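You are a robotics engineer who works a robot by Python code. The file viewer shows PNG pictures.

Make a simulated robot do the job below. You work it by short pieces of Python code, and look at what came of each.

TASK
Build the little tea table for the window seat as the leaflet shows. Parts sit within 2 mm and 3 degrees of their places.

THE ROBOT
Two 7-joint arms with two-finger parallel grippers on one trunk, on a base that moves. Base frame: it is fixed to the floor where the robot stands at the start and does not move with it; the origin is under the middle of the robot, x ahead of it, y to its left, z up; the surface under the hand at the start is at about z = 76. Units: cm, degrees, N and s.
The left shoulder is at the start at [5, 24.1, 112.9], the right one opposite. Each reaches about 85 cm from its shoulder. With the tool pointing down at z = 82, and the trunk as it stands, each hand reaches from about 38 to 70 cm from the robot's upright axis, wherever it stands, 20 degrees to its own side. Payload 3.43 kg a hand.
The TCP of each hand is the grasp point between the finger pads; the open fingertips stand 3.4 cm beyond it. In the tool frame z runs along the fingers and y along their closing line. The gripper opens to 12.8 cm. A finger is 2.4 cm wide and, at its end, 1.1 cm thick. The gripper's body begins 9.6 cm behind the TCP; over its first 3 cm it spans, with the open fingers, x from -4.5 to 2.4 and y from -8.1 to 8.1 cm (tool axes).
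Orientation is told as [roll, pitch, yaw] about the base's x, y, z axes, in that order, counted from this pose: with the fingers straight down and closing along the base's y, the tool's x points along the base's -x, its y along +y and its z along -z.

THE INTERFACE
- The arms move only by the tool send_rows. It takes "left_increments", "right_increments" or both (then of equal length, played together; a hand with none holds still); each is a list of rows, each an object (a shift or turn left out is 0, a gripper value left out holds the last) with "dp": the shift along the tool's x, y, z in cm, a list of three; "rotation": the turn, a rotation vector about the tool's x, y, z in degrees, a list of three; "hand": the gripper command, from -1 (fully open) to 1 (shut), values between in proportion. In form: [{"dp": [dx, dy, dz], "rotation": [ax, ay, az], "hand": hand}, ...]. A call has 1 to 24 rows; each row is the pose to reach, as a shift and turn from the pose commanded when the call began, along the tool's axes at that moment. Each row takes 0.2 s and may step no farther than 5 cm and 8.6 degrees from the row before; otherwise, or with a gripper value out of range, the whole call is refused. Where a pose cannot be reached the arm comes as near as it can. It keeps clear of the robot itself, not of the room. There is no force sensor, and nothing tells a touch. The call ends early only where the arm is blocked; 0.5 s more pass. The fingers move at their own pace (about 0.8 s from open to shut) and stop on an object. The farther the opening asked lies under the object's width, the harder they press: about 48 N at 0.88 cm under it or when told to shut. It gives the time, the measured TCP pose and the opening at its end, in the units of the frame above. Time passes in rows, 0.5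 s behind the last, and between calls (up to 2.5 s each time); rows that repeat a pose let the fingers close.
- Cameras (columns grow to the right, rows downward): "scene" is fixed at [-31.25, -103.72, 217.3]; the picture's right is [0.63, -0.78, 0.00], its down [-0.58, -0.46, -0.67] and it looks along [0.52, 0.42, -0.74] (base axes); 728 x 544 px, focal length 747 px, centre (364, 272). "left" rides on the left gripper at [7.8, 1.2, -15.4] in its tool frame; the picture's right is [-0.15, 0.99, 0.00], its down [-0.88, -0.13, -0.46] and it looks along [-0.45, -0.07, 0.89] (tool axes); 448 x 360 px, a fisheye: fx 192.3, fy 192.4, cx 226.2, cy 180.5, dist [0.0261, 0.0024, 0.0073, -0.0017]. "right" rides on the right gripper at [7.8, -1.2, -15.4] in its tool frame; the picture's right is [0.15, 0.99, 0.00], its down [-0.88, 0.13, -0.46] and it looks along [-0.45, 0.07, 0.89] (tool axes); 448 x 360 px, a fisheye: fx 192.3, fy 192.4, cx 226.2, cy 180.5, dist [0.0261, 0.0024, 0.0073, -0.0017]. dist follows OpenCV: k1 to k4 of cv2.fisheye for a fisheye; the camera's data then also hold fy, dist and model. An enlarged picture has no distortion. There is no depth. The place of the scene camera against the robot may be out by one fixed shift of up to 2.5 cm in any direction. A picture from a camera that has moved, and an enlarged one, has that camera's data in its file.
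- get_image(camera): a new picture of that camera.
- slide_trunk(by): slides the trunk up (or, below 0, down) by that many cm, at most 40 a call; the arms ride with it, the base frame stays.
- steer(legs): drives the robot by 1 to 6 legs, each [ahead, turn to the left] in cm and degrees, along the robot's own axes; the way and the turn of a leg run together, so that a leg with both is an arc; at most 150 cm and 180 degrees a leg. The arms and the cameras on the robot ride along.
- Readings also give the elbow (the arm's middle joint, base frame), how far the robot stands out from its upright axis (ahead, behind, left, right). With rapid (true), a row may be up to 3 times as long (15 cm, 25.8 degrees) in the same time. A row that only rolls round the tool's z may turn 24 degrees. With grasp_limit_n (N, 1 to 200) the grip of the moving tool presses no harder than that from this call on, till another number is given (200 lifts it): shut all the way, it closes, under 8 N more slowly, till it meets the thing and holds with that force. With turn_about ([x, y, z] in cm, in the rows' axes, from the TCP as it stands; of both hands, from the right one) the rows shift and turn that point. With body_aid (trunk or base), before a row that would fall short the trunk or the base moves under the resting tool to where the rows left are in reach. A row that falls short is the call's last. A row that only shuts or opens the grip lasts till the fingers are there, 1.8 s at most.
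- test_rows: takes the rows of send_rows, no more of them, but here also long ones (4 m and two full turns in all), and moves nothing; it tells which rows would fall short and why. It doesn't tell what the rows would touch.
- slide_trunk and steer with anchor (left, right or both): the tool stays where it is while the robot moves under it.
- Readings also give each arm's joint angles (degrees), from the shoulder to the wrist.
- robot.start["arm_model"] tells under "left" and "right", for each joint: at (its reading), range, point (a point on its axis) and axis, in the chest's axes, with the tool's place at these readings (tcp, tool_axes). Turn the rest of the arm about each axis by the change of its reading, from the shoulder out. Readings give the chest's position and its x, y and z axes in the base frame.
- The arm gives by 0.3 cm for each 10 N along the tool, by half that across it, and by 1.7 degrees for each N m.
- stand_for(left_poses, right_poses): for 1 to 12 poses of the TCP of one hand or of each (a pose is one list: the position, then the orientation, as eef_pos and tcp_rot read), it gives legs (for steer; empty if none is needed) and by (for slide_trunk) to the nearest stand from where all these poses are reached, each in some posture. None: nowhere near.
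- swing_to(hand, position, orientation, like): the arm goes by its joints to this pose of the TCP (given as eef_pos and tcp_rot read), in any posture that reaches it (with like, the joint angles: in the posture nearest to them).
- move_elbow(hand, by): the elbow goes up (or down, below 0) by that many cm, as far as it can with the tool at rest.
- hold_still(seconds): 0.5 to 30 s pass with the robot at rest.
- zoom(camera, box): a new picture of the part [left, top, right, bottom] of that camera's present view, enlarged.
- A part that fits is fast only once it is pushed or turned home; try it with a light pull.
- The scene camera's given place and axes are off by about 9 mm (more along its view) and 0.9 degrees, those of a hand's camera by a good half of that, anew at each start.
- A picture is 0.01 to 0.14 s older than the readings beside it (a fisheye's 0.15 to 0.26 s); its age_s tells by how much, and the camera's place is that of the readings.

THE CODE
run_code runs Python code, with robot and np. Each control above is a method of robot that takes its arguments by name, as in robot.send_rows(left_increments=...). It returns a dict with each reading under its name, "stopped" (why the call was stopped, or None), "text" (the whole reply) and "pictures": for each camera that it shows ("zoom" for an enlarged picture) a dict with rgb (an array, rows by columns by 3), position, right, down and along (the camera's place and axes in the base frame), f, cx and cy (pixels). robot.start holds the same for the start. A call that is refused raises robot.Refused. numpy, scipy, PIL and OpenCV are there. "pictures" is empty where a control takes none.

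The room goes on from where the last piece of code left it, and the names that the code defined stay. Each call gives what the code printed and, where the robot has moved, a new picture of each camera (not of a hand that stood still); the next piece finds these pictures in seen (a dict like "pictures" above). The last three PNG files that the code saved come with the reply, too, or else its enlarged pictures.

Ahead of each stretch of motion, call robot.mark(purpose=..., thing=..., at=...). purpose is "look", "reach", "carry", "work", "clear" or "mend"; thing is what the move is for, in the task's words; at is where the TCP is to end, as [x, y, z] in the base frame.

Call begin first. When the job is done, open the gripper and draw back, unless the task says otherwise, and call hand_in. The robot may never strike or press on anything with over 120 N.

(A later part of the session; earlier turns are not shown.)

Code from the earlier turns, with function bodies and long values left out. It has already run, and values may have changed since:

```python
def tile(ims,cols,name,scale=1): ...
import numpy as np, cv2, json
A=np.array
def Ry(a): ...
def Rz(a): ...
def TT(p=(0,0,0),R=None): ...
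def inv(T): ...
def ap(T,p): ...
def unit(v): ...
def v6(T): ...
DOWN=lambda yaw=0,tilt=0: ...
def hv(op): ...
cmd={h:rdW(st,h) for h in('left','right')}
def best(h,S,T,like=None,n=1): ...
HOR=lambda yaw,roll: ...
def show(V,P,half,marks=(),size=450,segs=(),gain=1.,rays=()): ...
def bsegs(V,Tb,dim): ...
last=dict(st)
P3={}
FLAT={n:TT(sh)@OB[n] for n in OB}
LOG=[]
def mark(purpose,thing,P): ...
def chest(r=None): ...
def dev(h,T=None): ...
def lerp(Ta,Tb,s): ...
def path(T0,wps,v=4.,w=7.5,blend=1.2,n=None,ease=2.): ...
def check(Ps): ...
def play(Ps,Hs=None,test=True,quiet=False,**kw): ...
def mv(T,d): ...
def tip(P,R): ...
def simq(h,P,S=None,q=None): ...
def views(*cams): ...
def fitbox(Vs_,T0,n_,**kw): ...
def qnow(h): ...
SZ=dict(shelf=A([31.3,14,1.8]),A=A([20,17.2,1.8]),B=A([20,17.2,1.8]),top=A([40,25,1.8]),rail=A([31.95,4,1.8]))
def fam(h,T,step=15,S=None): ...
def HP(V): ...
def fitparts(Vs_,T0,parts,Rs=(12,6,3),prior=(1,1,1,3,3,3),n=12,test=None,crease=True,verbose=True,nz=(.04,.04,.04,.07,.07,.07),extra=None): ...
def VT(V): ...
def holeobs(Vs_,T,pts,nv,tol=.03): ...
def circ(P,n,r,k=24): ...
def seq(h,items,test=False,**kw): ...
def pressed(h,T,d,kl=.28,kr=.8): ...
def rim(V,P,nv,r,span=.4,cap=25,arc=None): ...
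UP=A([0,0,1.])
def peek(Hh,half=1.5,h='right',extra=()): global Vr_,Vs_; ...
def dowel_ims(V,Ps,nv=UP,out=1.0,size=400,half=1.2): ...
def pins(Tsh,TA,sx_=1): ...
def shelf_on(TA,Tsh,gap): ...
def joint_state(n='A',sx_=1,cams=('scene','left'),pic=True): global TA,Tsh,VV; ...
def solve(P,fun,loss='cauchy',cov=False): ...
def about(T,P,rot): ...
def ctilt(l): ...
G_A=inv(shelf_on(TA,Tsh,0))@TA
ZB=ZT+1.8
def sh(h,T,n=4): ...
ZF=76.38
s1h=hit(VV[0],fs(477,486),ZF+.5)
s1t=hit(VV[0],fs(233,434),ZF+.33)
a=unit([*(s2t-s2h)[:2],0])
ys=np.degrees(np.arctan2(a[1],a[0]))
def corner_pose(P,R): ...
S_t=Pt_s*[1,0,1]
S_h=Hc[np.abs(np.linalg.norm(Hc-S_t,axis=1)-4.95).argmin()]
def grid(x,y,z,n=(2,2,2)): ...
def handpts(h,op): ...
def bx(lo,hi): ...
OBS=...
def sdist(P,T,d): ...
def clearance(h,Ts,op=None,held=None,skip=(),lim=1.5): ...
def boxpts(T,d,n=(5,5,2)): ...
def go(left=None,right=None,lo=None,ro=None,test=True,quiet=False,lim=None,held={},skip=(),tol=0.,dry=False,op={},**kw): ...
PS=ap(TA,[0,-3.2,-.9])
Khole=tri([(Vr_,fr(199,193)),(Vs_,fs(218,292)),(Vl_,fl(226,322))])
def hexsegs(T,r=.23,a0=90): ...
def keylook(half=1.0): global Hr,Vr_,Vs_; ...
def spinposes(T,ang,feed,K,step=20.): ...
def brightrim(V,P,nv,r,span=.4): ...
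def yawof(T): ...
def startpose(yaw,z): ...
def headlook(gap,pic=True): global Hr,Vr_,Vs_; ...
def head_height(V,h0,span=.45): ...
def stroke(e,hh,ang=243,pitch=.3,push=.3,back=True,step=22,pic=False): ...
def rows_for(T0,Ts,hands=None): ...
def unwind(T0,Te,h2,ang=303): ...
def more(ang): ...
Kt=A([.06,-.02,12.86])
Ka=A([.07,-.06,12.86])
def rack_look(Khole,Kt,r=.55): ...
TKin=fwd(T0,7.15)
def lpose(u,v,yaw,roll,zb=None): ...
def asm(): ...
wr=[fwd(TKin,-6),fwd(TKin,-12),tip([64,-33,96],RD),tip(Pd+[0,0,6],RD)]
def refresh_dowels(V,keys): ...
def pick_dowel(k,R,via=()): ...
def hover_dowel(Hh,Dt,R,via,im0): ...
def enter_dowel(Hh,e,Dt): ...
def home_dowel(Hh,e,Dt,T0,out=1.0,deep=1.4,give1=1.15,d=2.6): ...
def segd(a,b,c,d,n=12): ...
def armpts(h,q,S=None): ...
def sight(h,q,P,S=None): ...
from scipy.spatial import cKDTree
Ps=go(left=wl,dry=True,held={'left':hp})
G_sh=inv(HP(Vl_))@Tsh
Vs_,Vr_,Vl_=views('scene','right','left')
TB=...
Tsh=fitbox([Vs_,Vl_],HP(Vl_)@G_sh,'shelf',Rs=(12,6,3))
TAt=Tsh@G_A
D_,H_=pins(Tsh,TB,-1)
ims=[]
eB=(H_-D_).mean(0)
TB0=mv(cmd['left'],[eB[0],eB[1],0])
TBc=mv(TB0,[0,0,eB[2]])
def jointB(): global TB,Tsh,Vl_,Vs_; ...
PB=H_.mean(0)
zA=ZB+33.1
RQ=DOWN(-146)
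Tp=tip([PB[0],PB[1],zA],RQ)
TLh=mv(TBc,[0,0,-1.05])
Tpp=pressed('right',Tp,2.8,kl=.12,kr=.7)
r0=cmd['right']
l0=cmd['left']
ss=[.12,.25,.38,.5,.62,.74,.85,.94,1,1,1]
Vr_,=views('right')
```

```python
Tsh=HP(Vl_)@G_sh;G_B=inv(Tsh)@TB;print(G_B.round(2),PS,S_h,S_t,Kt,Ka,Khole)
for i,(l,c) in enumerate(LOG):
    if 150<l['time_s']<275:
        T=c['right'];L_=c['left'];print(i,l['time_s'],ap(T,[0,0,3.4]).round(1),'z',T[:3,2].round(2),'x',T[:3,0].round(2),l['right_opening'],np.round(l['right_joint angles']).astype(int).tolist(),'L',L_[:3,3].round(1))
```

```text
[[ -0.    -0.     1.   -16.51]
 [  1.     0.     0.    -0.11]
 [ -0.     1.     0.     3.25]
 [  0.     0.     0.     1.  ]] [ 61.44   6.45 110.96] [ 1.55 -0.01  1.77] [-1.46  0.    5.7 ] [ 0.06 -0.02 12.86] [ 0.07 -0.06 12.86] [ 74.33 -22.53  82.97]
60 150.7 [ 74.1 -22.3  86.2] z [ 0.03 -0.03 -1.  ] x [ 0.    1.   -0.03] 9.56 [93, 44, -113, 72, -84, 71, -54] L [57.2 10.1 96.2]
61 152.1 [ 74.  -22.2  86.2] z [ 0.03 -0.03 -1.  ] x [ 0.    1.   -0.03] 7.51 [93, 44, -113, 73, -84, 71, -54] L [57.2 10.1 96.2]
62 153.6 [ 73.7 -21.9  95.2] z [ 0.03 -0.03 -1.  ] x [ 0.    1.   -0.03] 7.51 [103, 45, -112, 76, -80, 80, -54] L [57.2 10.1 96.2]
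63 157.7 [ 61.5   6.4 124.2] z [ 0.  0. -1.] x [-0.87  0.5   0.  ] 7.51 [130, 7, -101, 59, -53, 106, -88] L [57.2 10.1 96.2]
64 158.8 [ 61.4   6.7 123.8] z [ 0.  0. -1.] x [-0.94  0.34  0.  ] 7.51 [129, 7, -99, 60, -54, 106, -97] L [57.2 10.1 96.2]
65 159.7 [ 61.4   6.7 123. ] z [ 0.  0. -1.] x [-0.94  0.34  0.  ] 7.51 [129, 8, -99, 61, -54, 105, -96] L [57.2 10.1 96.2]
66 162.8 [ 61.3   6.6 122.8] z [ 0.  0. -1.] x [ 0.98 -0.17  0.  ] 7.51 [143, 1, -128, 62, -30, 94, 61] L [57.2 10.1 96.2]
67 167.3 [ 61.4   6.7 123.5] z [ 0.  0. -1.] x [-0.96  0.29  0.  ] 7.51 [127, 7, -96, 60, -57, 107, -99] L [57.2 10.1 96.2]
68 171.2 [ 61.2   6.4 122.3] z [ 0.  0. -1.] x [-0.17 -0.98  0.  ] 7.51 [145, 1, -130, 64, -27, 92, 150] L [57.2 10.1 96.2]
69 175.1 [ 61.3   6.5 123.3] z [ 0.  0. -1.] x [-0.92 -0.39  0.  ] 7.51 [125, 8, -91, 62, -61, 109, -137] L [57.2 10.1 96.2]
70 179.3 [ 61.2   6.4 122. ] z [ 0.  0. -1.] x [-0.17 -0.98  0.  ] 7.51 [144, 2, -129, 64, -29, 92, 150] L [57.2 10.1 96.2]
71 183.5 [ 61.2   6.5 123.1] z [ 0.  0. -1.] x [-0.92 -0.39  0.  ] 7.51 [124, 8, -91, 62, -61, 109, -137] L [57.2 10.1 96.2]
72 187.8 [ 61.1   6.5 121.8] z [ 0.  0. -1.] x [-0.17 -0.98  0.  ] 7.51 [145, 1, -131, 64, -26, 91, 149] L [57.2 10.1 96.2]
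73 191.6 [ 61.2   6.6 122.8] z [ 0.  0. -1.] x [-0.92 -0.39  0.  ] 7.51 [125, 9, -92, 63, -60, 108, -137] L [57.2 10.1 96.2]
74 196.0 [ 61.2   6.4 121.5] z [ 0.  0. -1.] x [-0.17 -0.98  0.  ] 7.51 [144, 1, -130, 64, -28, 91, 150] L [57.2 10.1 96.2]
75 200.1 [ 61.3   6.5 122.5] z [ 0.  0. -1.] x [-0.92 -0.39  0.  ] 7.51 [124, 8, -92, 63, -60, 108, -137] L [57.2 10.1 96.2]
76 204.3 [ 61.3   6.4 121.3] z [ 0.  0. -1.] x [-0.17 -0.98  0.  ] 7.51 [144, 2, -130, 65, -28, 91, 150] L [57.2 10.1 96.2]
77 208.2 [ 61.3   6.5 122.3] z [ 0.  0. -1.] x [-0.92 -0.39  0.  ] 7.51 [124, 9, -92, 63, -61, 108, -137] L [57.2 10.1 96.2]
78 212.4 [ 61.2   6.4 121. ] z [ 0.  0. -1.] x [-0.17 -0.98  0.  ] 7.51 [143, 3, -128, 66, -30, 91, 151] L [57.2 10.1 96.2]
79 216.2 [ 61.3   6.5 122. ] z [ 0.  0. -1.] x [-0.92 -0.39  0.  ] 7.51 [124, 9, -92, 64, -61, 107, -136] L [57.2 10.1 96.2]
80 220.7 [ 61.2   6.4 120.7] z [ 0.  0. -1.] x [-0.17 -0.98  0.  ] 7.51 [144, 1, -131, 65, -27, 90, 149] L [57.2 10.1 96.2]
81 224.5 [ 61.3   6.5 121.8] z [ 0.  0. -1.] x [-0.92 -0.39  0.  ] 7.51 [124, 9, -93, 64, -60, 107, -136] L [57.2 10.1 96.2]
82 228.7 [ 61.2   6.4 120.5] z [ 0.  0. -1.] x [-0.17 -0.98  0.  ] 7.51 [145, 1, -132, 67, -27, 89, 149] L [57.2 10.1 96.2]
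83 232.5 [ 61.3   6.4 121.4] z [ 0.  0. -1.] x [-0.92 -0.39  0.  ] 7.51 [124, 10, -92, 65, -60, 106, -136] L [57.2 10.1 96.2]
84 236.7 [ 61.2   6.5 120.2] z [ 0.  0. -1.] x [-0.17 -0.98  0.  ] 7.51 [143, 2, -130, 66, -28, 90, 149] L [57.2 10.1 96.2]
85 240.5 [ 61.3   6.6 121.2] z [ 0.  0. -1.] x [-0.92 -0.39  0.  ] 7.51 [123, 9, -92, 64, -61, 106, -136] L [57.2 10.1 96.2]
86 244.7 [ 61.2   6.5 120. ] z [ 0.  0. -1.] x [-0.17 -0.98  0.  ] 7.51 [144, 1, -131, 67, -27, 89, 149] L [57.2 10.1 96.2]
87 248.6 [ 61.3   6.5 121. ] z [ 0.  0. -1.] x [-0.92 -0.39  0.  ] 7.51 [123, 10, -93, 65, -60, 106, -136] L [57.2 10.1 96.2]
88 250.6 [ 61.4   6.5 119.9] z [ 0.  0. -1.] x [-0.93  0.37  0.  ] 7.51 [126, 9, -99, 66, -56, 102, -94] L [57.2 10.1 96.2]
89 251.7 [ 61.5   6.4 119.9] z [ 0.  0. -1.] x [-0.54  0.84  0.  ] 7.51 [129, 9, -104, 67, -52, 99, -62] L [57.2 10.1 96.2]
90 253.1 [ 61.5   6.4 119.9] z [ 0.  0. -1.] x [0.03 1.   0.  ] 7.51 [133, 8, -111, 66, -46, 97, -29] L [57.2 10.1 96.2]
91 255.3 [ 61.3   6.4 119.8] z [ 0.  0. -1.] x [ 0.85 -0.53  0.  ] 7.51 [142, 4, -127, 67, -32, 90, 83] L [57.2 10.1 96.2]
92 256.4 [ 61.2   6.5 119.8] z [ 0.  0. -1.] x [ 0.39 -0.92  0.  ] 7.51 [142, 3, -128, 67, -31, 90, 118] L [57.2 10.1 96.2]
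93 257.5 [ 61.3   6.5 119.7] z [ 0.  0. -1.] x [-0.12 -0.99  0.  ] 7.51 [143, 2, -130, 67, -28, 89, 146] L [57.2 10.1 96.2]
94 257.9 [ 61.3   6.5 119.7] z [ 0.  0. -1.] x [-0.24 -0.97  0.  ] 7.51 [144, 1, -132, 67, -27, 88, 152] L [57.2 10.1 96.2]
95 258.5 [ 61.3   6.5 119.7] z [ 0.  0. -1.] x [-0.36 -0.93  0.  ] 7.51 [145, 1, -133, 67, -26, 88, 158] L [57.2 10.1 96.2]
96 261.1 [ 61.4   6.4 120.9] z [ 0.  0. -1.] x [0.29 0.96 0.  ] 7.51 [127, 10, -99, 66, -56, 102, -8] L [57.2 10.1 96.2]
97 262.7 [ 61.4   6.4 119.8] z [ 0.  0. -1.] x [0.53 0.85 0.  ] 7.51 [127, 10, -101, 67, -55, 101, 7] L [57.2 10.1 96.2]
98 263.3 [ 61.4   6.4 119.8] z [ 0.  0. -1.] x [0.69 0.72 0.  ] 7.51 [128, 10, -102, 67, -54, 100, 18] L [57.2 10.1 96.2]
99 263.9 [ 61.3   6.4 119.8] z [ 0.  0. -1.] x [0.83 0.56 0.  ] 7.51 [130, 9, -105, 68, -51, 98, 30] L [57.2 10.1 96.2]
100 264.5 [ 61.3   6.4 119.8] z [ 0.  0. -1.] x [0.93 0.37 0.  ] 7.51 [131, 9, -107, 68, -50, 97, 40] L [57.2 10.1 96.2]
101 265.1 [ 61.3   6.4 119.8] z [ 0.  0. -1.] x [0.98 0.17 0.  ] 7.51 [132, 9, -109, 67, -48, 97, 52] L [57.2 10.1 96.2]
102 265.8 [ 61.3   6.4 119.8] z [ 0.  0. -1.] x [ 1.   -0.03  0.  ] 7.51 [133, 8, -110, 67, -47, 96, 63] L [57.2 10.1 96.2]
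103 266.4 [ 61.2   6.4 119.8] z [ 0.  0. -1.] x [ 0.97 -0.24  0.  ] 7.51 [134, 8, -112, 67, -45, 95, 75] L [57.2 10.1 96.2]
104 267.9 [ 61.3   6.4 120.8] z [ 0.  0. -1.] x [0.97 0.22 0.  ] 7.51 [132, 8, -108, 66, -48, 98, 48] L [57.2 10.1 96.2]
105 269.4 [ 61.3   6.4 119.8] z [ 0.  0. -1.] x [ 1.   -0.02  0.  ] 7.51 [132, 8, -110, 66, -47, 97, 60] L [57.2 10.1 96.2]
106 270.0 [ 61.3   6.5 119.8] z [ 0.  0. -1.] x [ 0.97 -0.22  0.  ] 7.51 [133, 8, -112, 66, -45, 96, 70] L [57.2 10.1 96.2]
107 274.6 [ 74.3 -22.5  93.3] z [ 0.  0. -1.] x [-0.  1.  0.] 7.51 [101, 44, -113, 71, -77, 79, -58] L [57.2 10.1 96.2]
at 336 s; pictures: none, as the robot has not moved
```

```python
for i,(l,c) in enumerate(LOG):
    if 112<l['time_s']<151:
        T=c['right'];L_=c['left'];print(i,l['time_s'],ap(T,[0,0,3.4]).round(1),'z',T[:3,2].round(2),'x',T[:3,0].round(2),l['right_opening'],np.round(l['right_joint angles']).astype(int).tolist(),'L',L_[:3,3].round(1))
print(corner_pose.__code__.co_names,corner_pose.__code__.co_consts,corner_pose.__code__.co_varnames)
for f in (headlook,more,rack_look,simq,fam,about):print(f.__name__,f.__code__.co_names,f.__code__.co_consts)
print(TKin.round(2))
```

```text
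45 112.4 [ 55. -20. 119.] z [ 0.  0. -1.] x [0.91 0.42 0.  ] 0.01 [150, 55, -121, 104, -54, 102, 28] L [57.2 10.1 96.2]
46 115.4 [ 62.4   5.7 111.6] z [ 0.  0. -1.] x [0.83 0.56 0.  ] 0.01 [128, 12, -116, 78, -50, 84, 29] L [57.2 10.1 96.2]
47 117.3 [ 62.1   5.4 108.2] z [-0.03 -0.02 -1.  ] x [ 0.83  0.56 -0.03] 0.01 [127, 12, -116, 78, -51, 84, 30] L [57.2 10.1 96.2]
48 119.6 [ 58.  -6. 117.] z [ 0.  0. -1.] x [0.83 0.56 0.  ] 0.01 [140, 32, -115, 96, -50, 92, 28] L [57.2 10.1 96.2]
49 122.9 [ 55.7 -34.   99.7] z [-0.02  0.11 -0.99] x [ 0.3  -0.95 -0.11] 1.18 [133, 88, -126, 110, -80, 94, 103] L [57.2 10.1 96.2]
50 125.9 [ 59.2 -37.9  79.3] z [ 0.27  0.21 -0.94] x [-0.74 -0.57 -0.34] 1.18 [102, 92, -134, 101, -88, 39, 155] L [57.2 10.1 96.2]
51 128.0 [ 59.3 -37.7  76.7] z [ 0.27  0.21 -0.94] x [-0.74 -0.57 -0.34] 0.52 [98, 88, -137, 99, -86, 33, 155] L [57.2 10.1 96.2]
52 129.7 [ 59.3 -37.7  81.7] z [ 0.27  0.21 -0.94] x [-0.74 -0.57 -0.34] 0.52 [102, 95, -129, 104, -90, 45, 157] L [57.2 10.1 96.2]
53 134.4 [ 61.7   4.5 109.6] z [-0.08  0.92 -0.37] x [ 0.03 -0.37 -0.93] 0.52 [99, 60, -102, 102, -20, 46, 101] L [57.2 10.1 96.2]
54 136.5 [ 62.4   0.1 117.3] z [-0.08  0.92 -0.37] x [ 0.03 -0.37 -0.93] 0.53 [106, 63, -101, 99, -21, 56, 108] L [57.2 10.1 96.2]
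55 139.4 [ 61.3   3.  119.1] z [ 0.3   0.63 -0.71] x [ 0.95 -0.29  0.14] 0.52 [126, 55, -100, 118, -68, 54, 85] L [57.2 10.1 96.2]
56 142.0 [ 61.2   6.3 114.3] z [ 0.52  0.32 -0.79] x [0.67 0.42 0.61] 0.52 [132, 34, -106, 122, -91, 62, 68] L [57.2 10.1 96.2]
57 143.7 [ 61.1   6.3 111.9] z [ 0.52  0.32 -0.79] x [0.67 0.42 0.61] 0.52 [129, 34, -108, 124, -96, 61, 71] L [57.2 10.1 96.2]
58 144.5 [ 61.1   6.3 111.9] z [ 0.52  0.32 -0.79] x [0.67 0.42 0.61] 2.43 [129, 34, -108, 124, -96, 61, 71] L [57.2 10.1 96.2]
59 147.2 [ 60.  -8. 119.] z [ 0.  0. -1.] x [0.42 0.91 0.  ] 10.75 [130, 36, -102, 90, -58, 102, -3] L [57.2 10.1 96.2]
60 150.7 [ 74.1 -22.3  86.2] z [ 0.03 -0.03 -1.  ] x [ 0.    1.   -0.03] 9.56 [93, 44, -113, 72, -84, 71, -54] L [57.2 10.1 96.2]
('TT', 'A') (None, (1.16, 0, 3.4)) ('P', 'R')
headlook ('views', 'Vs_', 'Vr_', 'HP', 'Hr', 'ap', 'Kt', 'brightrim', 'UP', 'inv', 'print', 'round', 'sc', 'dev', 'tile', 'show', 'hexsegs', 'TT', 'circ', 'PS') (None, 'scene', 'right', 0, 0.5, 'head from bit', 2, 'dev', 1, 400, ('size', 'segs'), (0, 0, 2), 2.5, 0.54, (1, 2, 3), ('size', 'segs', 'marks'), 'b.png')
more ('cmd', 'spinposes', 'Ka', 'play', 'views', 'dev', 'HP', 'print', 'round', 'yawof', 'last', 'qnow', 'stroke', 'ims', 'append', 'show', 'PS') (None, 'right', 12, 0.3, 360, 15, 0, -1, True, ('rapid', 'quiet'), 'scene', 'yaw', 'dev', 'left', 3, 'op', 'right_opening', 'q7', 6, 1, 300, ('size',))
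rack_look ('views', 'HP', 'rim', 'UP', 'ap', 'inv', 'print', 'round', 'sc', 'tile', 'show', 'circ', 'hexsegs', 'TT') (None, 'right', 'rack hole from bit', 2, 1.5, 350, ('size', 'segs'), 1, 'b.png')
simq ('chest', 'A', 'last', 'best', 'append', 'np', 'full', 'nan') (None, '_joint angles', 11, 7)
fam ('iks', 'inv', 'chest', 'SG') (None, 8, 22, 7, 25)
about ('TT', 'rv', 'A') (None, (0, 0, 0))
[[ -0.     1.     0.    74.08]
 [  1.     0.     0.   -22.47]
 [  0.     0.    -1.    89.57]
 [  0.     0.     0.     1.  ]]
at 336 s; pictures: none, as the robot has not moved
```

```python
open('lib.py','a').write('''
def armcloud(h,T,op,q=None):
    P=ap(T,np.vstack(list(handpts(h,op).values())))
    if q is not None and not np.isnan(q[0]):
        p=armpts(h,q);an=np.radians(np.arange(0,360,45))
        for a,b,r in((p[0],p[1],6),(p[1],p[2],5)):
            d=unit(b-a);e1=unit(np.cross(d,[.3,.5,.81]));e2=np.cross(d,e1)
            P=np.vstack([P]+[a+s*(b-a)+r*(np.cos(an)[:,None]*e1+np.sin(an)[:,None]*e2) for s in np.linspace(0,1.1,12)])
    return P
def both(wl,wr,dl=0,dr=0,hold=0,lo=None,ro=None,v=4.,w=7.5,vl=None,wl_=None):
    """each hand at its own pace; dl, dr: rows that a hand waits first"""
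    Pl=[cmd['left']]*dl+path(cmd['left'],wl,v=vl or v,w=wl_ or w);Pr=[cmd['right']]*dr+path(cmd['right'],wr,v=v,w=w);N=max(len(Pl),len(Pr))+hold
    Ps={'left':Pl+[Pl[-1]]*(N-len(Pl)),'right':Pr+[Pr[-1]]*(N-len(Pr))};Hs={h:[None]*N for h in Ps}
    for h,o in(('left',lo),('right',ro)):
        for i,op in o or []:Hs[h][i]=hv(op)
    return Ps,Hs
def gap2(Ps,held={},op={}):
    Q={h:simq(h,Ps[h]) for h in Ps};out=[]
    for i in range(len(Ps['left'])):
        C={h:armcloud(h,Ps[h][i],op.get(h,last[h+'_opening']),Q[h][i]) for h in Ps}
        for h in held:C[h]=np.vstack([C[h],ap(Ps[h][i],held[h])])
        out.append(cKDTree(C['left']).query(C['right'])[0].min())
    return A(out).round(0)
''');src=open('lib.py').read();exec(src[src.rindex('def armcloud'):])
G_B=TT([-16.55,0,3.2],A([[0,0,1.],[1,0,0],[0,1,0]]));SIDES=[G_A,G_B];OBS.pop('B')
hp=np.vstack([boxpts(G_sh,SZ['shelf'],(12,8,2))]+[boxpts(G_sh@G,SZ['A'],(10,10,2)) for G in SIDES])
C=cmd['left'];TL2=lpose(61.5,6.5,-40,-180,ZB-.1)
wl=[(mv(C,[0,0,2]),1.5),mv(C,[0,1,6]),TT((57,14,101.5),HOR(-20,-90)),mv(TL2,[0,1,6.5]),(mv(TL2,[0,0,1.5]),2.5),(TL2,.8)]
a=unit(P3['s1t']-P3['s1h']);ys=np.degrees(np.arctan2(a[1],a[0]));print(a,ys)
Tsg=corner_pose([*(P3['s1h']+1.75*a)[:2],ZF],DOWN(ys,0))
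wr=[(mv(Tp,[0,0,1]),2.5),mv(Tp,[0,-2,5]),tip((58,-14,114),DOWN(-165)),tip((56,-32,100),DOWN(-200)),mv(Tsg,[0,0,12]),mv(Tsg,[0,0,5])]
Ps,Hs=both(wl,wr,dl=6,hold=2,ro=[(3,1.1)])
print(len(Ps['left']),check(Ps),gap2(Ps,{'left':hp}))
print(clearance('left',Ps['left'][9:],held=hp),clearance('right',Ps['right'],1.1));print(simq('right',Ps['right'])[::4].round(0))
for psi in(60,75,90,105,120):
    T=tip((61.44,6.45,113),HOR(psi,0));q=best('right',chest(),T,like=qnow('right'));print(psi,None if q is None else q.round(0))
```

```text
Traceback (most recent call last):
  File "code125", line 29, in <module>
    a=unit(P3['s1t']-P3['s1h']);ys=np.degrees(np.arctan2(a[1],a[0]));print(a,ys)
           ~~^^^^^^^
KeyError: 's1t'
at 336 s; pictures: none, as the robot has not moved
```

```python
print(list(P3),s1h,s1t)
a=unit(s1t-s1h);ys=np.degrees(np.arctan2(a[1],a[0]));print(a,ys)
Tsg=corner_pose([*(s1h+1.75*a)[:2],ZF],DOWN(ys,0))
wr=[(mv(Tp,[0,0,1]),2.5),mv(Tp,[0,-2,5]),tip((58,-14,114),DOWN(-165)),tip((56,-32,100),DOWN(-200)),mv(Tsg,[0,0,12]),mv(Tsg,[0,0,5])]
Ps,Hs=both(wl,wr,dl=6,hold=2,ro=[(3,1.1)])
print(len(Ps['left']),check(Ps),gap2(Ps,{'left':hp}))
print(clearance('left',Ps['left'][9:],held=hp),clearance('right',Ps['right'],1.1));print(simq('right',Ps['right'])[::4].round(0))
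for psi in(60,75,90,105,120):
    T=tip((61.44,6.45,113),HOR(psi,0));q=best('right',chest(),T,like=qnow('right'));print(psi,None if q is None else q.round(0))
```

```text
['d0', 'd1', 'd2', 'd3', 'd4', 'd5', 'd6', 'd7', 'd8', 'c0', 'c1', 's1tip', 's1head', 's2tip', 'b0head', 'b0tip', 'b1tip', 'b1head', 'd9'] [ 58.89 -44.23  76.88] [ 55.37 -40.79  76.71]
[-0.71  0.7  -0.03] 135.59836352973633
41 ['every row is in reach', 'every row is in reach'] [ 0.  1.  3.  5.  5.  4.  4.  6. 10. 13. 16. 21. 23. 21. 21. 22. 20. 21. 23. 24. 24. 24. 25. 24. 24. 24. 25. 25. 26. 28. 29. 31. 33. 34. 34. 33. 33. 33. 33.
 33. 33.]
{'held/table': (-0.12, 29, 32)} {}
[[ 116.    6. -103.   72.  -62.   91.   37.   33.  -25.   13.   24.]
 [ 122.   18.  -98.   80.  -60.   97.   40.   31.  -32.   16.   18.]
 [ 126.   46. -101.  102.  -63.   99.   47.   24.  -45.   13.   16.]
 [ 127.   70. -113.  114.  -74.   96.   56.   15.  -53.    7.   19.]
 [ 122.   88. -123.  110.  -89.   89.   60.    8.  -55.    1.   24.]
 [  -2.   76.   -8.   97. -105.   82.   61.    7.  -54.   -8.   33.]
 [  -1.   76.  -11.   96. -106.   80.   61.    7.  -54.   -8.   35.]
 [  -1.   76.  -11.   96. -106.   80.   61.    7.  -54.   -8.   35.]
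 [  -1.   76.  -11.   96. -106.   80.   61.    7.  -54.   -8.   35.]
 [  -1.   76.  -11.   96. -106.   80.   61.    7.  -54.   -8.   35.]
 [  -1.   76.  -11.   96. -106.   80.   61.    7.  -54.   -8.   35.]]
60 [ 102.   63. -125.  134.  -58.  -28.  -41.   20.  -51.    2.   10.]
75 [ 105.   62. -126.  121. -119.  -25.   22.   21.  -51.    3.   21.]
90 [ 32.  42. -26. 105. -54.  54. -62.  19. -44. -19.  39.]
105 [ 47.  39. -39.  87. -40.  70. -74.  24. -43. -16.  45.]
120 [ 61.  31. -51.  65. -32.  89. -82.  29. -39. -12.  26.]
at 336 s; pictures: scene
```

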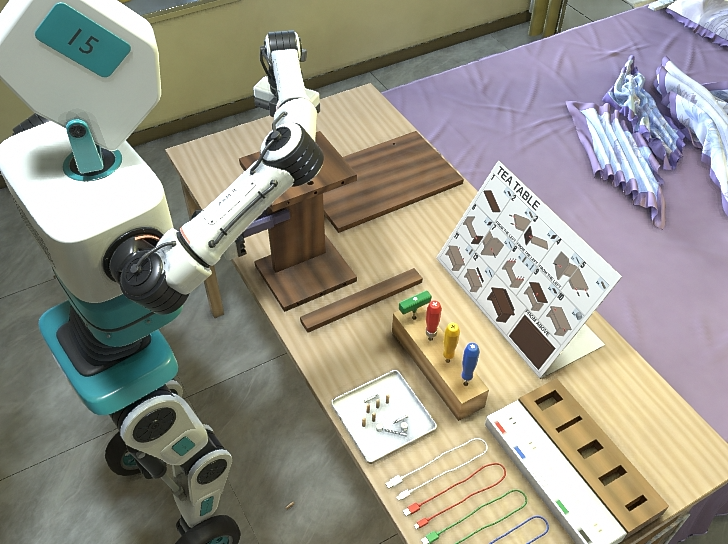

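```python
mark('reach','screw',Tsg)
play(Ps,Hs)
Vs_,Vr_,Vl_=views('scene','right','left')
Hr=HP(Vr_)
fs=[(ap(Tsg,p),ap(Tsg,q)) for s_ in(1,-1) for p,q in zip(*(lambda c:(c,np.roll(c,1,0)))(A([[1.16,s_*.55,3.4],[-1.16,s_*.55,3.4],[-1.16,s_*1.6,3.4],[1.16,s_*1.6,3.4]])))]
mk=[s1h,s1t,P3['c0'],P3['c1'],P3['b1tip'],P3['b1head']]
tile([show(Vr_,(s1h+s1t)/2,4.5,size=800,marks=mk,segs=fs),show(Vs_,(s1h+s1t)/2,4.5,size=800,marks=mk,segs=fs)],2,'b.png')
```

```text
L t 346.0 tip [59.81  7.91 90.42] dev [-0.01  0.07  0.14 -0.04 -0.32  0.06] cam  op 1.77 q [0, 31, -43, 108, 3, 5, 18]
R t 346.0 tip [ 56.82 -42.2   81.38] dev [ 0.16 -0.02  0.06 -0.07  0.07  0.2 ] cam  op 1.1 q [103, 85, -130, 97, -92, 64, 64]
at 346 s; pictures: scene, right, left, b.png
```

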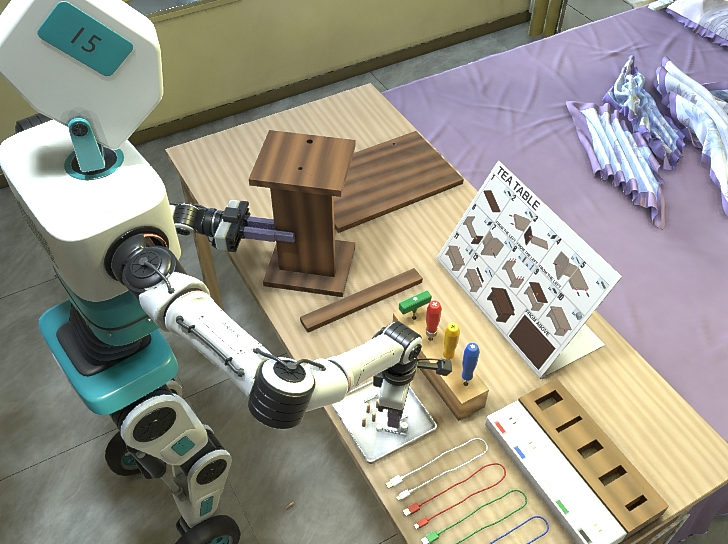

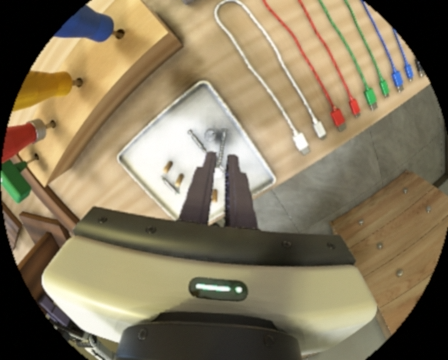

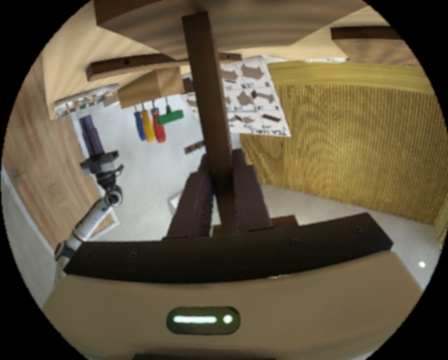

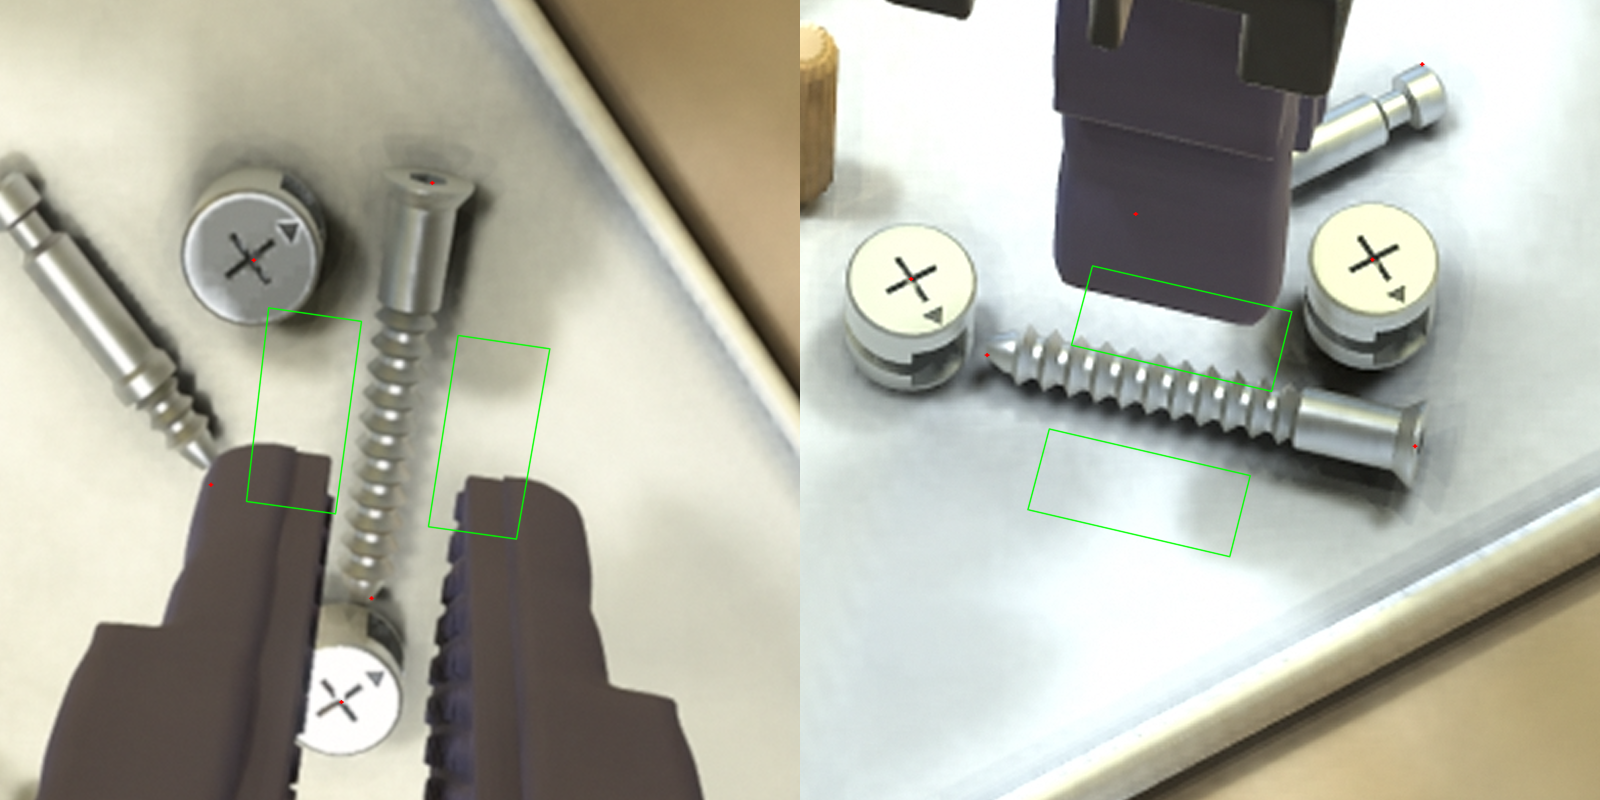

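```python
d_=dev('right',Hr);print(d_)
cp=lambda c,z:mv(corner_pose([*(s1h+c*a)[:2],ZF+z],DOWN(ys,0)),[-.5*d_[0],-.5*d_[1],0])
seq('right',[(cp(1.95,1.6),3,None),(cp(1.9,.15),3,None),(cp(1.2,.08),3,None),(cp(1.2,-.04),1,None),(None,1,0),(None,1,None)])
Vs_,Vr_=views('scene','right');Hr=HP(Vr_);print(ap(inv(Hr),[s1h,s1t]))
tile([show(Vr_,(s1h+s1t)/2,3.5,size=700,marks=mk,gain=1.5),show(Vs_,(s1h+s1t)/2,4.5,size=700,marks=mk)],2,'b.png')
```

```text
[ 0.13 -0.05  0.12 -0.1   0.13  0.19]
R t 349.1 tip [ 57.14 -42.56  76.34] dev [0.22 0.01 0.03 0.   0.   0.4 ] cam  op 0.54 q [88, 80, -123, 91, -91, 55, 63]
[[ 2.32  0.08  2.94]
 [-2.61  0.05  3.11]]
at 349 s; pictures: scene, right, left, b.png
```

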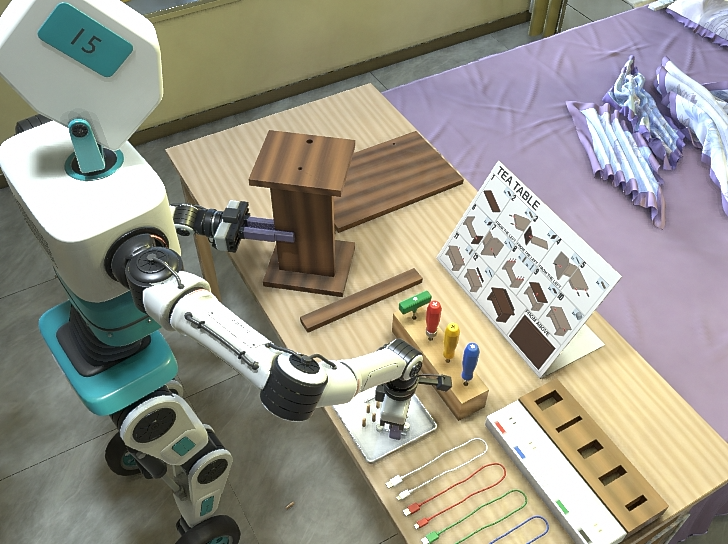

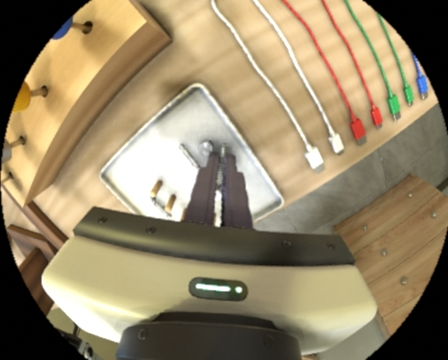

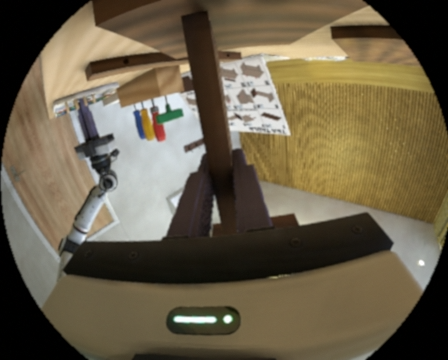

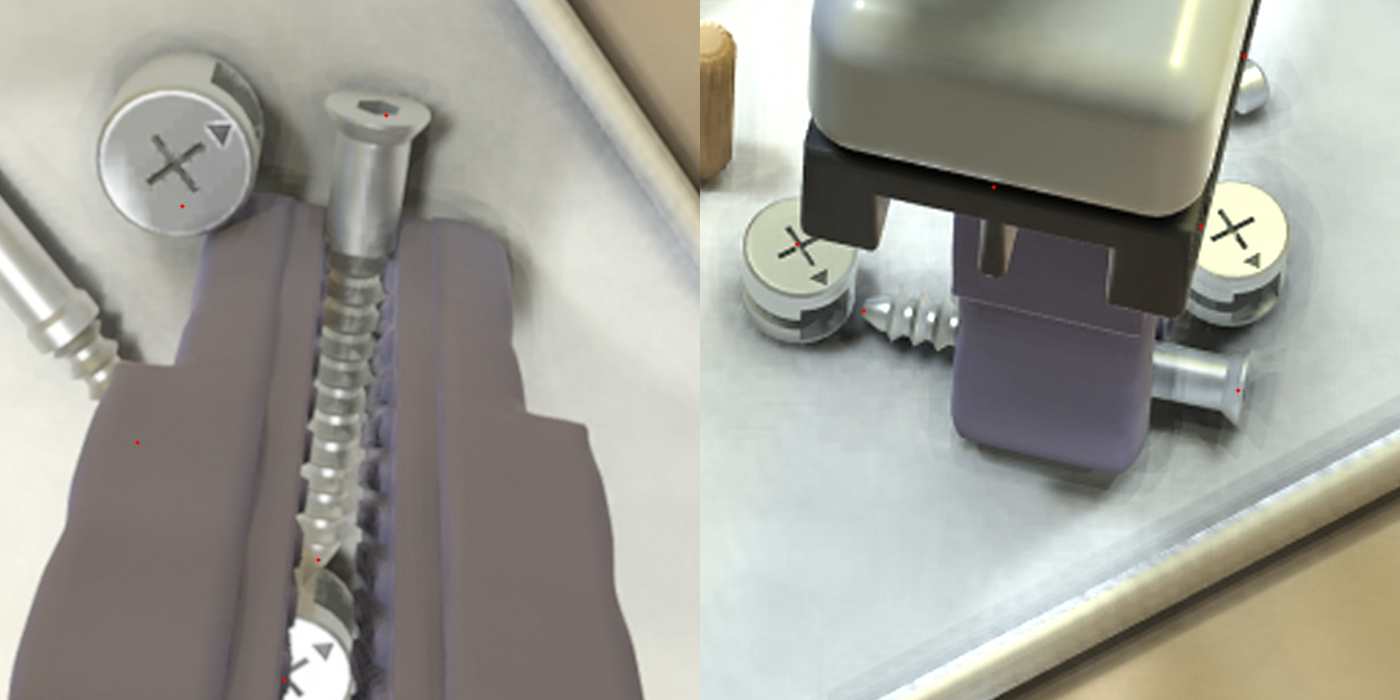

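```python
Vs_,Vr_,Vl_=views('scene','right','left')
P3['c1']=brightrim(Vr_,P3['c1']+[.35,-.15,0],UP,.74,.4);print(P3['c1'])
Tsh=HP(Vl_)@G_sh;TB=Tsh@G_B
TB=fitbox([Vs_,Vl_],TB,'B',Rs=(12,6,3),prior=(.5,.5,.08,.3,.3,1),extra=holeobs([Vs_],TB,[([0,6.2,-.9],.75)],A([0,0,-1.])))
PS=ap(TB,[0,-3.2,-.9]);print(PS,rim(Vs_,PS,UP,.5),rim.sc)
S_h=A([2.35,0,2.94]);S_t=A([-2.58,0,3.11])
PIT=lambda psi,p:Rz(psi)@Ry(p)@HOR(0,0)
RS=PIT(105,2);print(RS@unit(S_t-S_h));Tsv=TT(PS+[0,0,1.0]-RS@S_t,RS)
OBS['B']=(TB,SZ['B']);OBS['shelf']=(Tsh,SZ['shelf']);OBS['A']=(Tsh@G_A,SZ['A'])
C=cmd['right']
wr=[(mv(C,[0,0,2.5]),1.5),mv(C,[0,0,6]),tip((57,-35,100),PIT(25,80)),tip((59,-18,114),PIT(75,45)),mv(Tsv,[1,-5,4]),(Tsv,1.8)]
Ps=go(right=wr,dry=True,held={'right':[S_h,S_t]});print(simq('right',Ps['right'])[::3].round(0))
tile([show(Vs_,PS,12,size=600,segs=bsegs(Vs_,TB,SZ['B'])),show(Vs_,PS,1.5,size=600,segs=circ(PS,UP,.54))],2,'b.png')
```

```text
[ 59.86 -42.59  77.62]
holes [('scene', [0.0, 6.2, -0.9])]
fit [('scene', 45), ('left', 5)] in 46 med 0.2 pos [ 63.31   9.13 110.06] d [ 0.07 -0.03 -0.04  0.41  0.63 -0.01] sd [0.02 0.04 0.04 0.07 0.08 0.09] [ 0.   -0.    0.03  0.    0.03  0.01]
[ 61.26   6.68 110.96] [ 61.56   6.43 110.96] 0.61328673
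[ 0. -0. -1.]
near right {'finger/tray': (1.46, 0, 32), 'body/B': (1.49, 31, 32), 'held/B': (1.0, 31, 32)}
33 rows ['every row is in reach']
[[  84.   81. -117.   91.  -92.   56.   63.   11.  -54.   -2.   30.]
 [ 106.   87. -128.   98.  -93.   67.   61.    8.  -55.   -0.   19.]
 [  -0.   97.  -18.  108.  -90.   67.   44.    7.  -55.    3.   36.]
 [  11.  104.  -23.  114.  -83.   67.   25.    5.  -54.    7.   30.]
 [  20.  107.  -23.  117.  -77.   70.    4.    4.  -54.    8.   27.]
 [  26.  109.  -23.  118.  -63.   65.  -17.    2.  -54.    9.   26.]
 [  41.   98.  -26.  116.  -57.   72.  -31.    4.  -55.    4.   28.]
 [  45.   83.  -23.  110.  -53.   77.  -41.   10.  -55.   -2.   34.]
 [  45.   62.  -22.  103.  -50.   77.  -48.   17.  -51.   -9.   38.]
 [  45.   39.  -20.   90.  -51.   81.  -57.   24.  -43.  -16.   34.]
 [  43.   32.  -23.   89.  -53.   78.  -61.   25.  -40.  -18.   37.]]
at 349 s; pictures: scene, b.png
```

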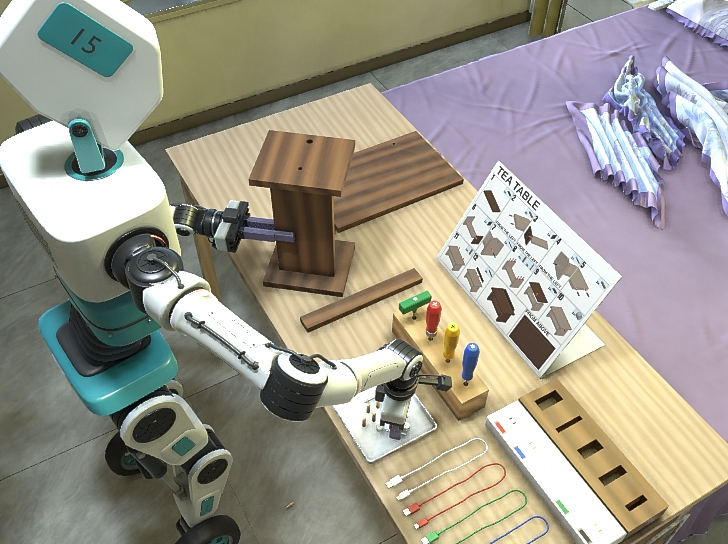

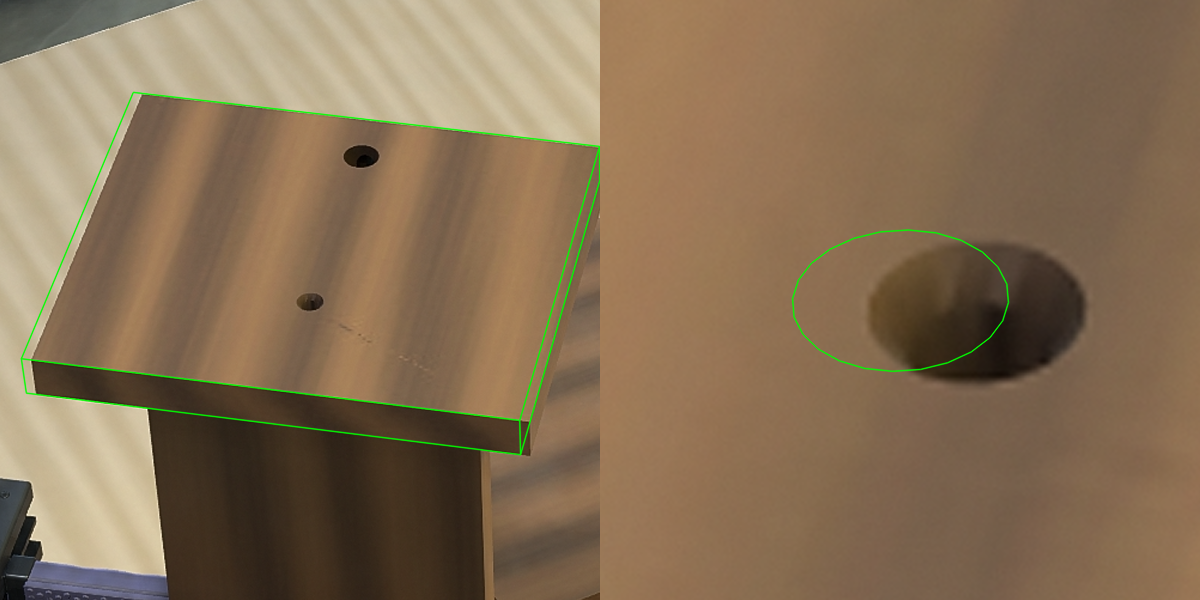

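```python
FR=[(np.eye(4),SZ['shelf']),(G_A,SZ['A']),(G_B,SZ['A'])]
Pr=rim(Vs_,PS,UP,.54);T0_=about(Tsh,ap(Tsh,[16.5,0,0]),np.degrees(np.cross(UP,Pr-ap(Tsh@G_B,[0,-3.2,-.9]))/34))
Tfr=fitparts([Vs_,Vl_],T0_,FR,Rs=(12,6,3),prior=(.5,.5,.05,.3,.3,1));print(Tfr[:3,0],v6(inv(G_sh)@inv(HP(Vl_))@Tfr))
TB=fitbox([Vs_],Tfr@G_B,'B',Rs=(8,3),prior=(.3,.3,.03,.1,.1,1));print(v6(inv(Tfr@G_B)@TB))
PS=ap(TB,[0,-3.2,-.9]);print(PS,rim(Vs_,PS,UP,.54),rim.sc)
tile([show(Vs_,Tfr[:3,3],24,size=800,segs=sum([bsegs(Vs_,Tfr@G,d) for G,d in FR],[])),show(Vs_,PS,1.5,size=800,segs=circ(PS,UP,.54))],2,'b.png')
```

```text
fit [('scene', 150), ('left', 74)] in 207 med 0.41 pos [61.53  6.33 93.57] d [-0.05 -0.11  0.03 -0.11  0.07  0.  ] sd [0.01 0.02 0.02 0.02 0.01 0.03] [-0.1  -0.1   0.06  0.03  0.01 -0.03]
[ 0. -0. -1.] [ 0.07 -0.2  -0.   -0.03  0.14  0.77]
fit [('scene', 70)] in 70 med 0.19 pos [ 63.57   8.78 110.15] d [-0.01 -0.03  0.03  0.04  0.01  0.02] sd [0.02 0.04 0.04 0.05 0.04 0.04]
[-0.01 -0.03 -0.03 -0.03  0.03 -0.02]
[ 61.51   6.33 111.05] [ 61.51   6.33 111.05] 0.64164937
at 349 s; pictures: b.png
```

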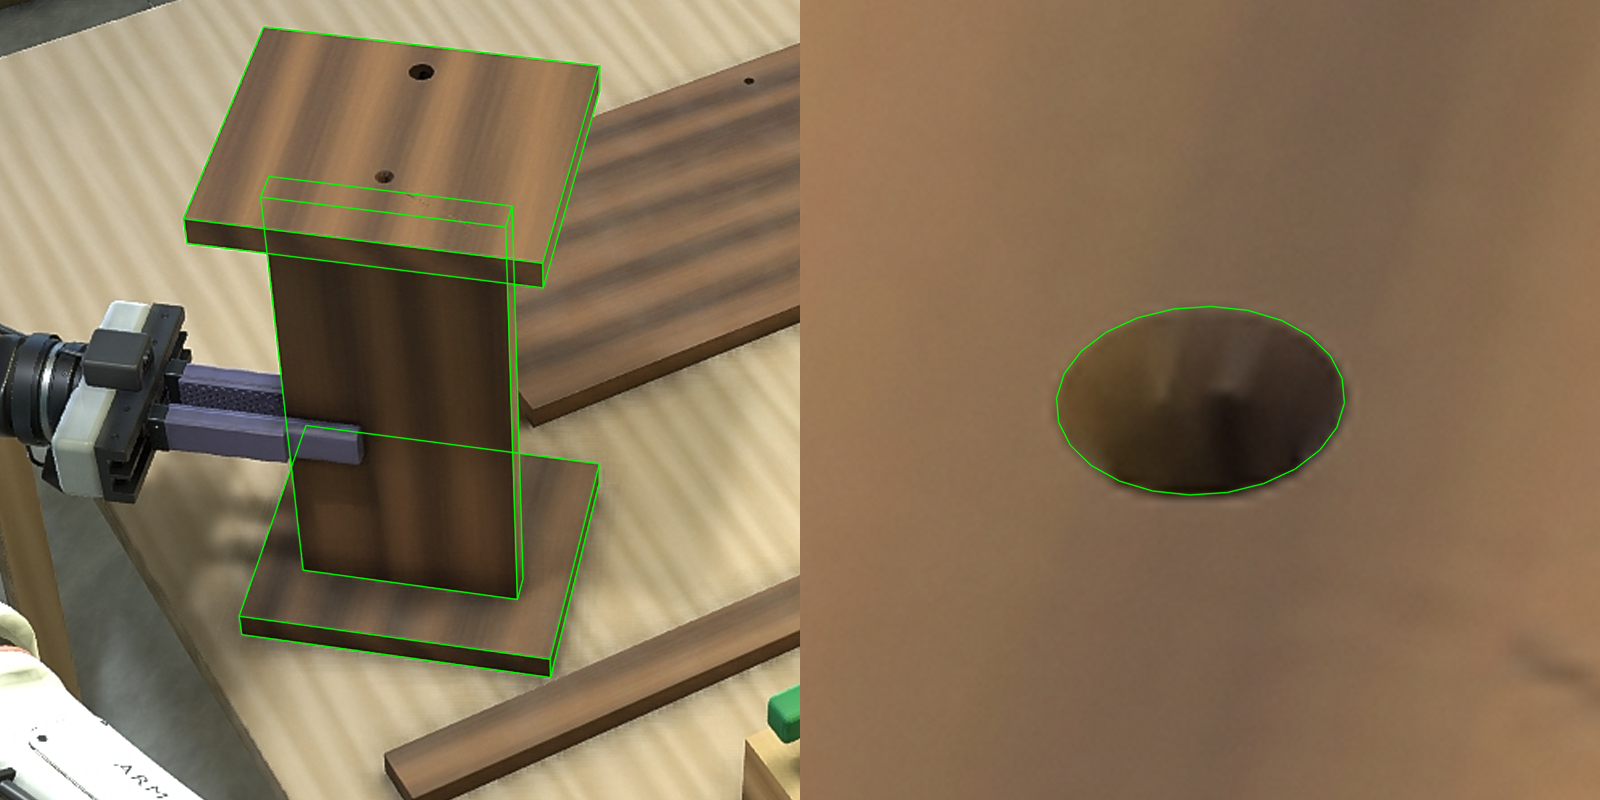

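```python
PS=PS+A([.32,.69,-.65])*.15/.65;print(PS)
Tsv=TT(PS+[0,0,1.0]-RS@S_t,RS);OBS['B']=(TB,SZ['B'])
wr=[(mv(C,[0,0,2.5]),1.5),mv(C,[0,0,6]),tip((57,-35,100),PIT(25,80)),tip((59,-18,114),PIT(75,45)),mv(Tsv,[1,-5,4]),(Tsv,1.8)]
mark('carry','screw',mv(Tsv,[0,0,-2.2]))
go(right=wr,held={'right':[S_h,S_t]},hold=3)
Vs_,Vr_=views('scene','right');Hr=HP(Vr_)
TB=fitbox([Vs_,Vr_],TB,'B',Rs=(12,6,3),prior=(.3,.3,.2,.1,.1,.5));Hr=HP(Vr_);PS=ap(TB,[0,-3.2,-.9]);print(PS,'hole - tip',PS-ap(Hr,S_t))
tile([show(Vs_,PS+[0,0,2.5],4,size=600,segs=circ(PS,UP,.54),marks=ap(Hr,[S_h,S_t]),gain=1.4),show(Vr_,PS+[0,0,2.5],4,size=600,segs=circ(PS,UP,.54)+circ(ap(Hr,S_h),UP,.5),marks=ap(Hr,[S_h,S_t]),gain=1.4),show(Vr_,PS+[0,0,0],12,size=600,segs=bsegs(Vr_,TB,SZ['B']))],3,'b.png')
```

```text
[ 61.59   6.49 110.9 ]
near right {'finger/tray': (1.46, 0, 35), 'body/B': (1.35, 31, 35), 'held/B': (0.85, 31, 35)}
R t 357.6 tip [ 61.49   6.86 114.47] dev [ 0.03 -0.07 -0.01 -0.02  0.09 -0.4 ] cam  op 0.54 q [84, 51, -93, 88, -1, 59, -98]
fit [('scene', 52), ('right', 41)] in 93 med 0.16 pos [ 63.57   8.82 110.12] d [ 0.01  0.04 -0.03  0.   -0.04 -0.02] sd [0.02 0.03 0.03 0.05 0.04 0.05] [ 0.03  0.03 -0.04  0.01  0.01 -0.01]
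[ 61.52   6.37 111.02] hole - tip [-0.23  0.04 -0.89]
at 358 s; pictures: scene, right, b.png
```

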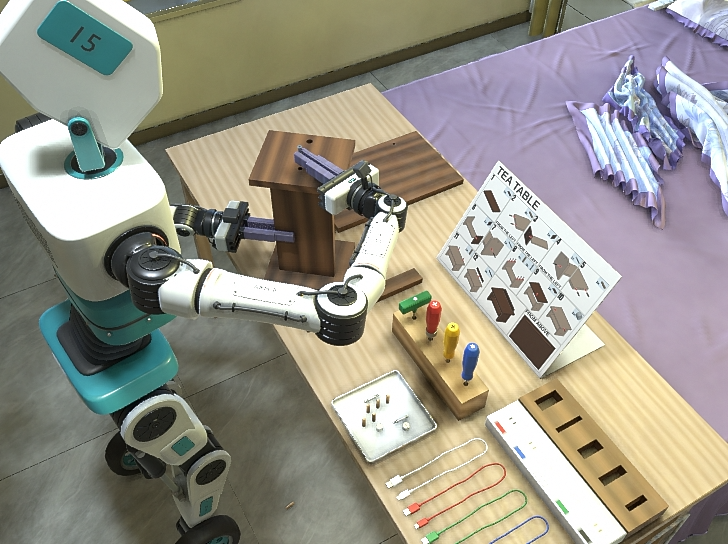

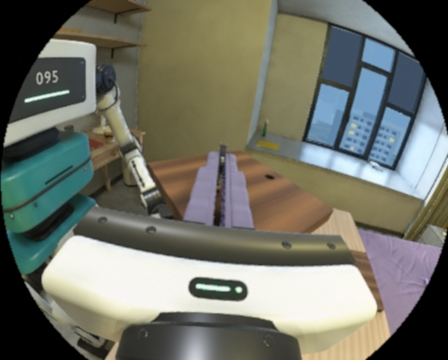

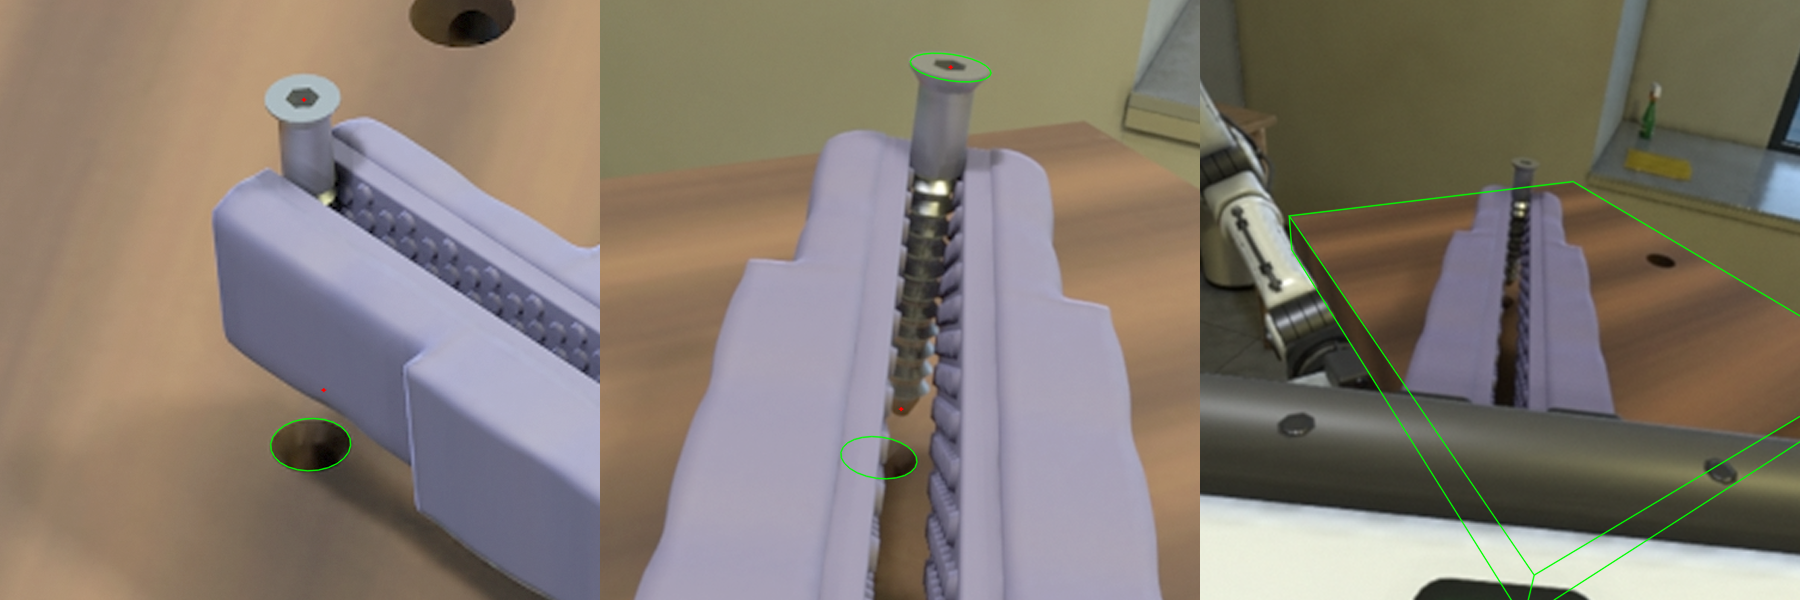

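```python
e=PS-ap(Hr,S_t);T0=mv(cmd['right'],[e[0]*.9,e[1],0])
seq('right',[(mv(T0,[0,0,e[2]+.3]),2,None),(mv(T0,[0,0,e[2]-1.2]),4,None),(None,1,None)])
Vs_,Vr_=views('scene','right');Hr=HP(Vr_);print(dev('right',Hr),'hole - tip',PS-ap(Hr,S_t))
tile([show(Vs_,PS+[0,0,1.5],4,size=500,segs=circ(PS,UP,.54),marks=ap(Hr,[S_h,S_t]),gain=1.4),show(Vr_,PS+[0,0,1.5],3.2,size=500,segs=circ(PS,UP,.54)+circ(ap(Hr,S_h),UP,.5),marks=ap(Hr,[S_h,S_t]),gain=1.4)],2,'b.png')
```

```text
R t 359.8 tip [ 61.28   6.9  112.38] dev [ 0.    0.17  0.08 -0.02  0.08 -0.3 ] cam  op 0.54 q [81, 51, -93, 88, -2, 59, -101]
[ 0.08  0.04  0.04 -0.04  0.12 -0.29] hole - tip [ 0.05 -0.21  1.17]
at 360 s; pictures: scene, right, b.png
```

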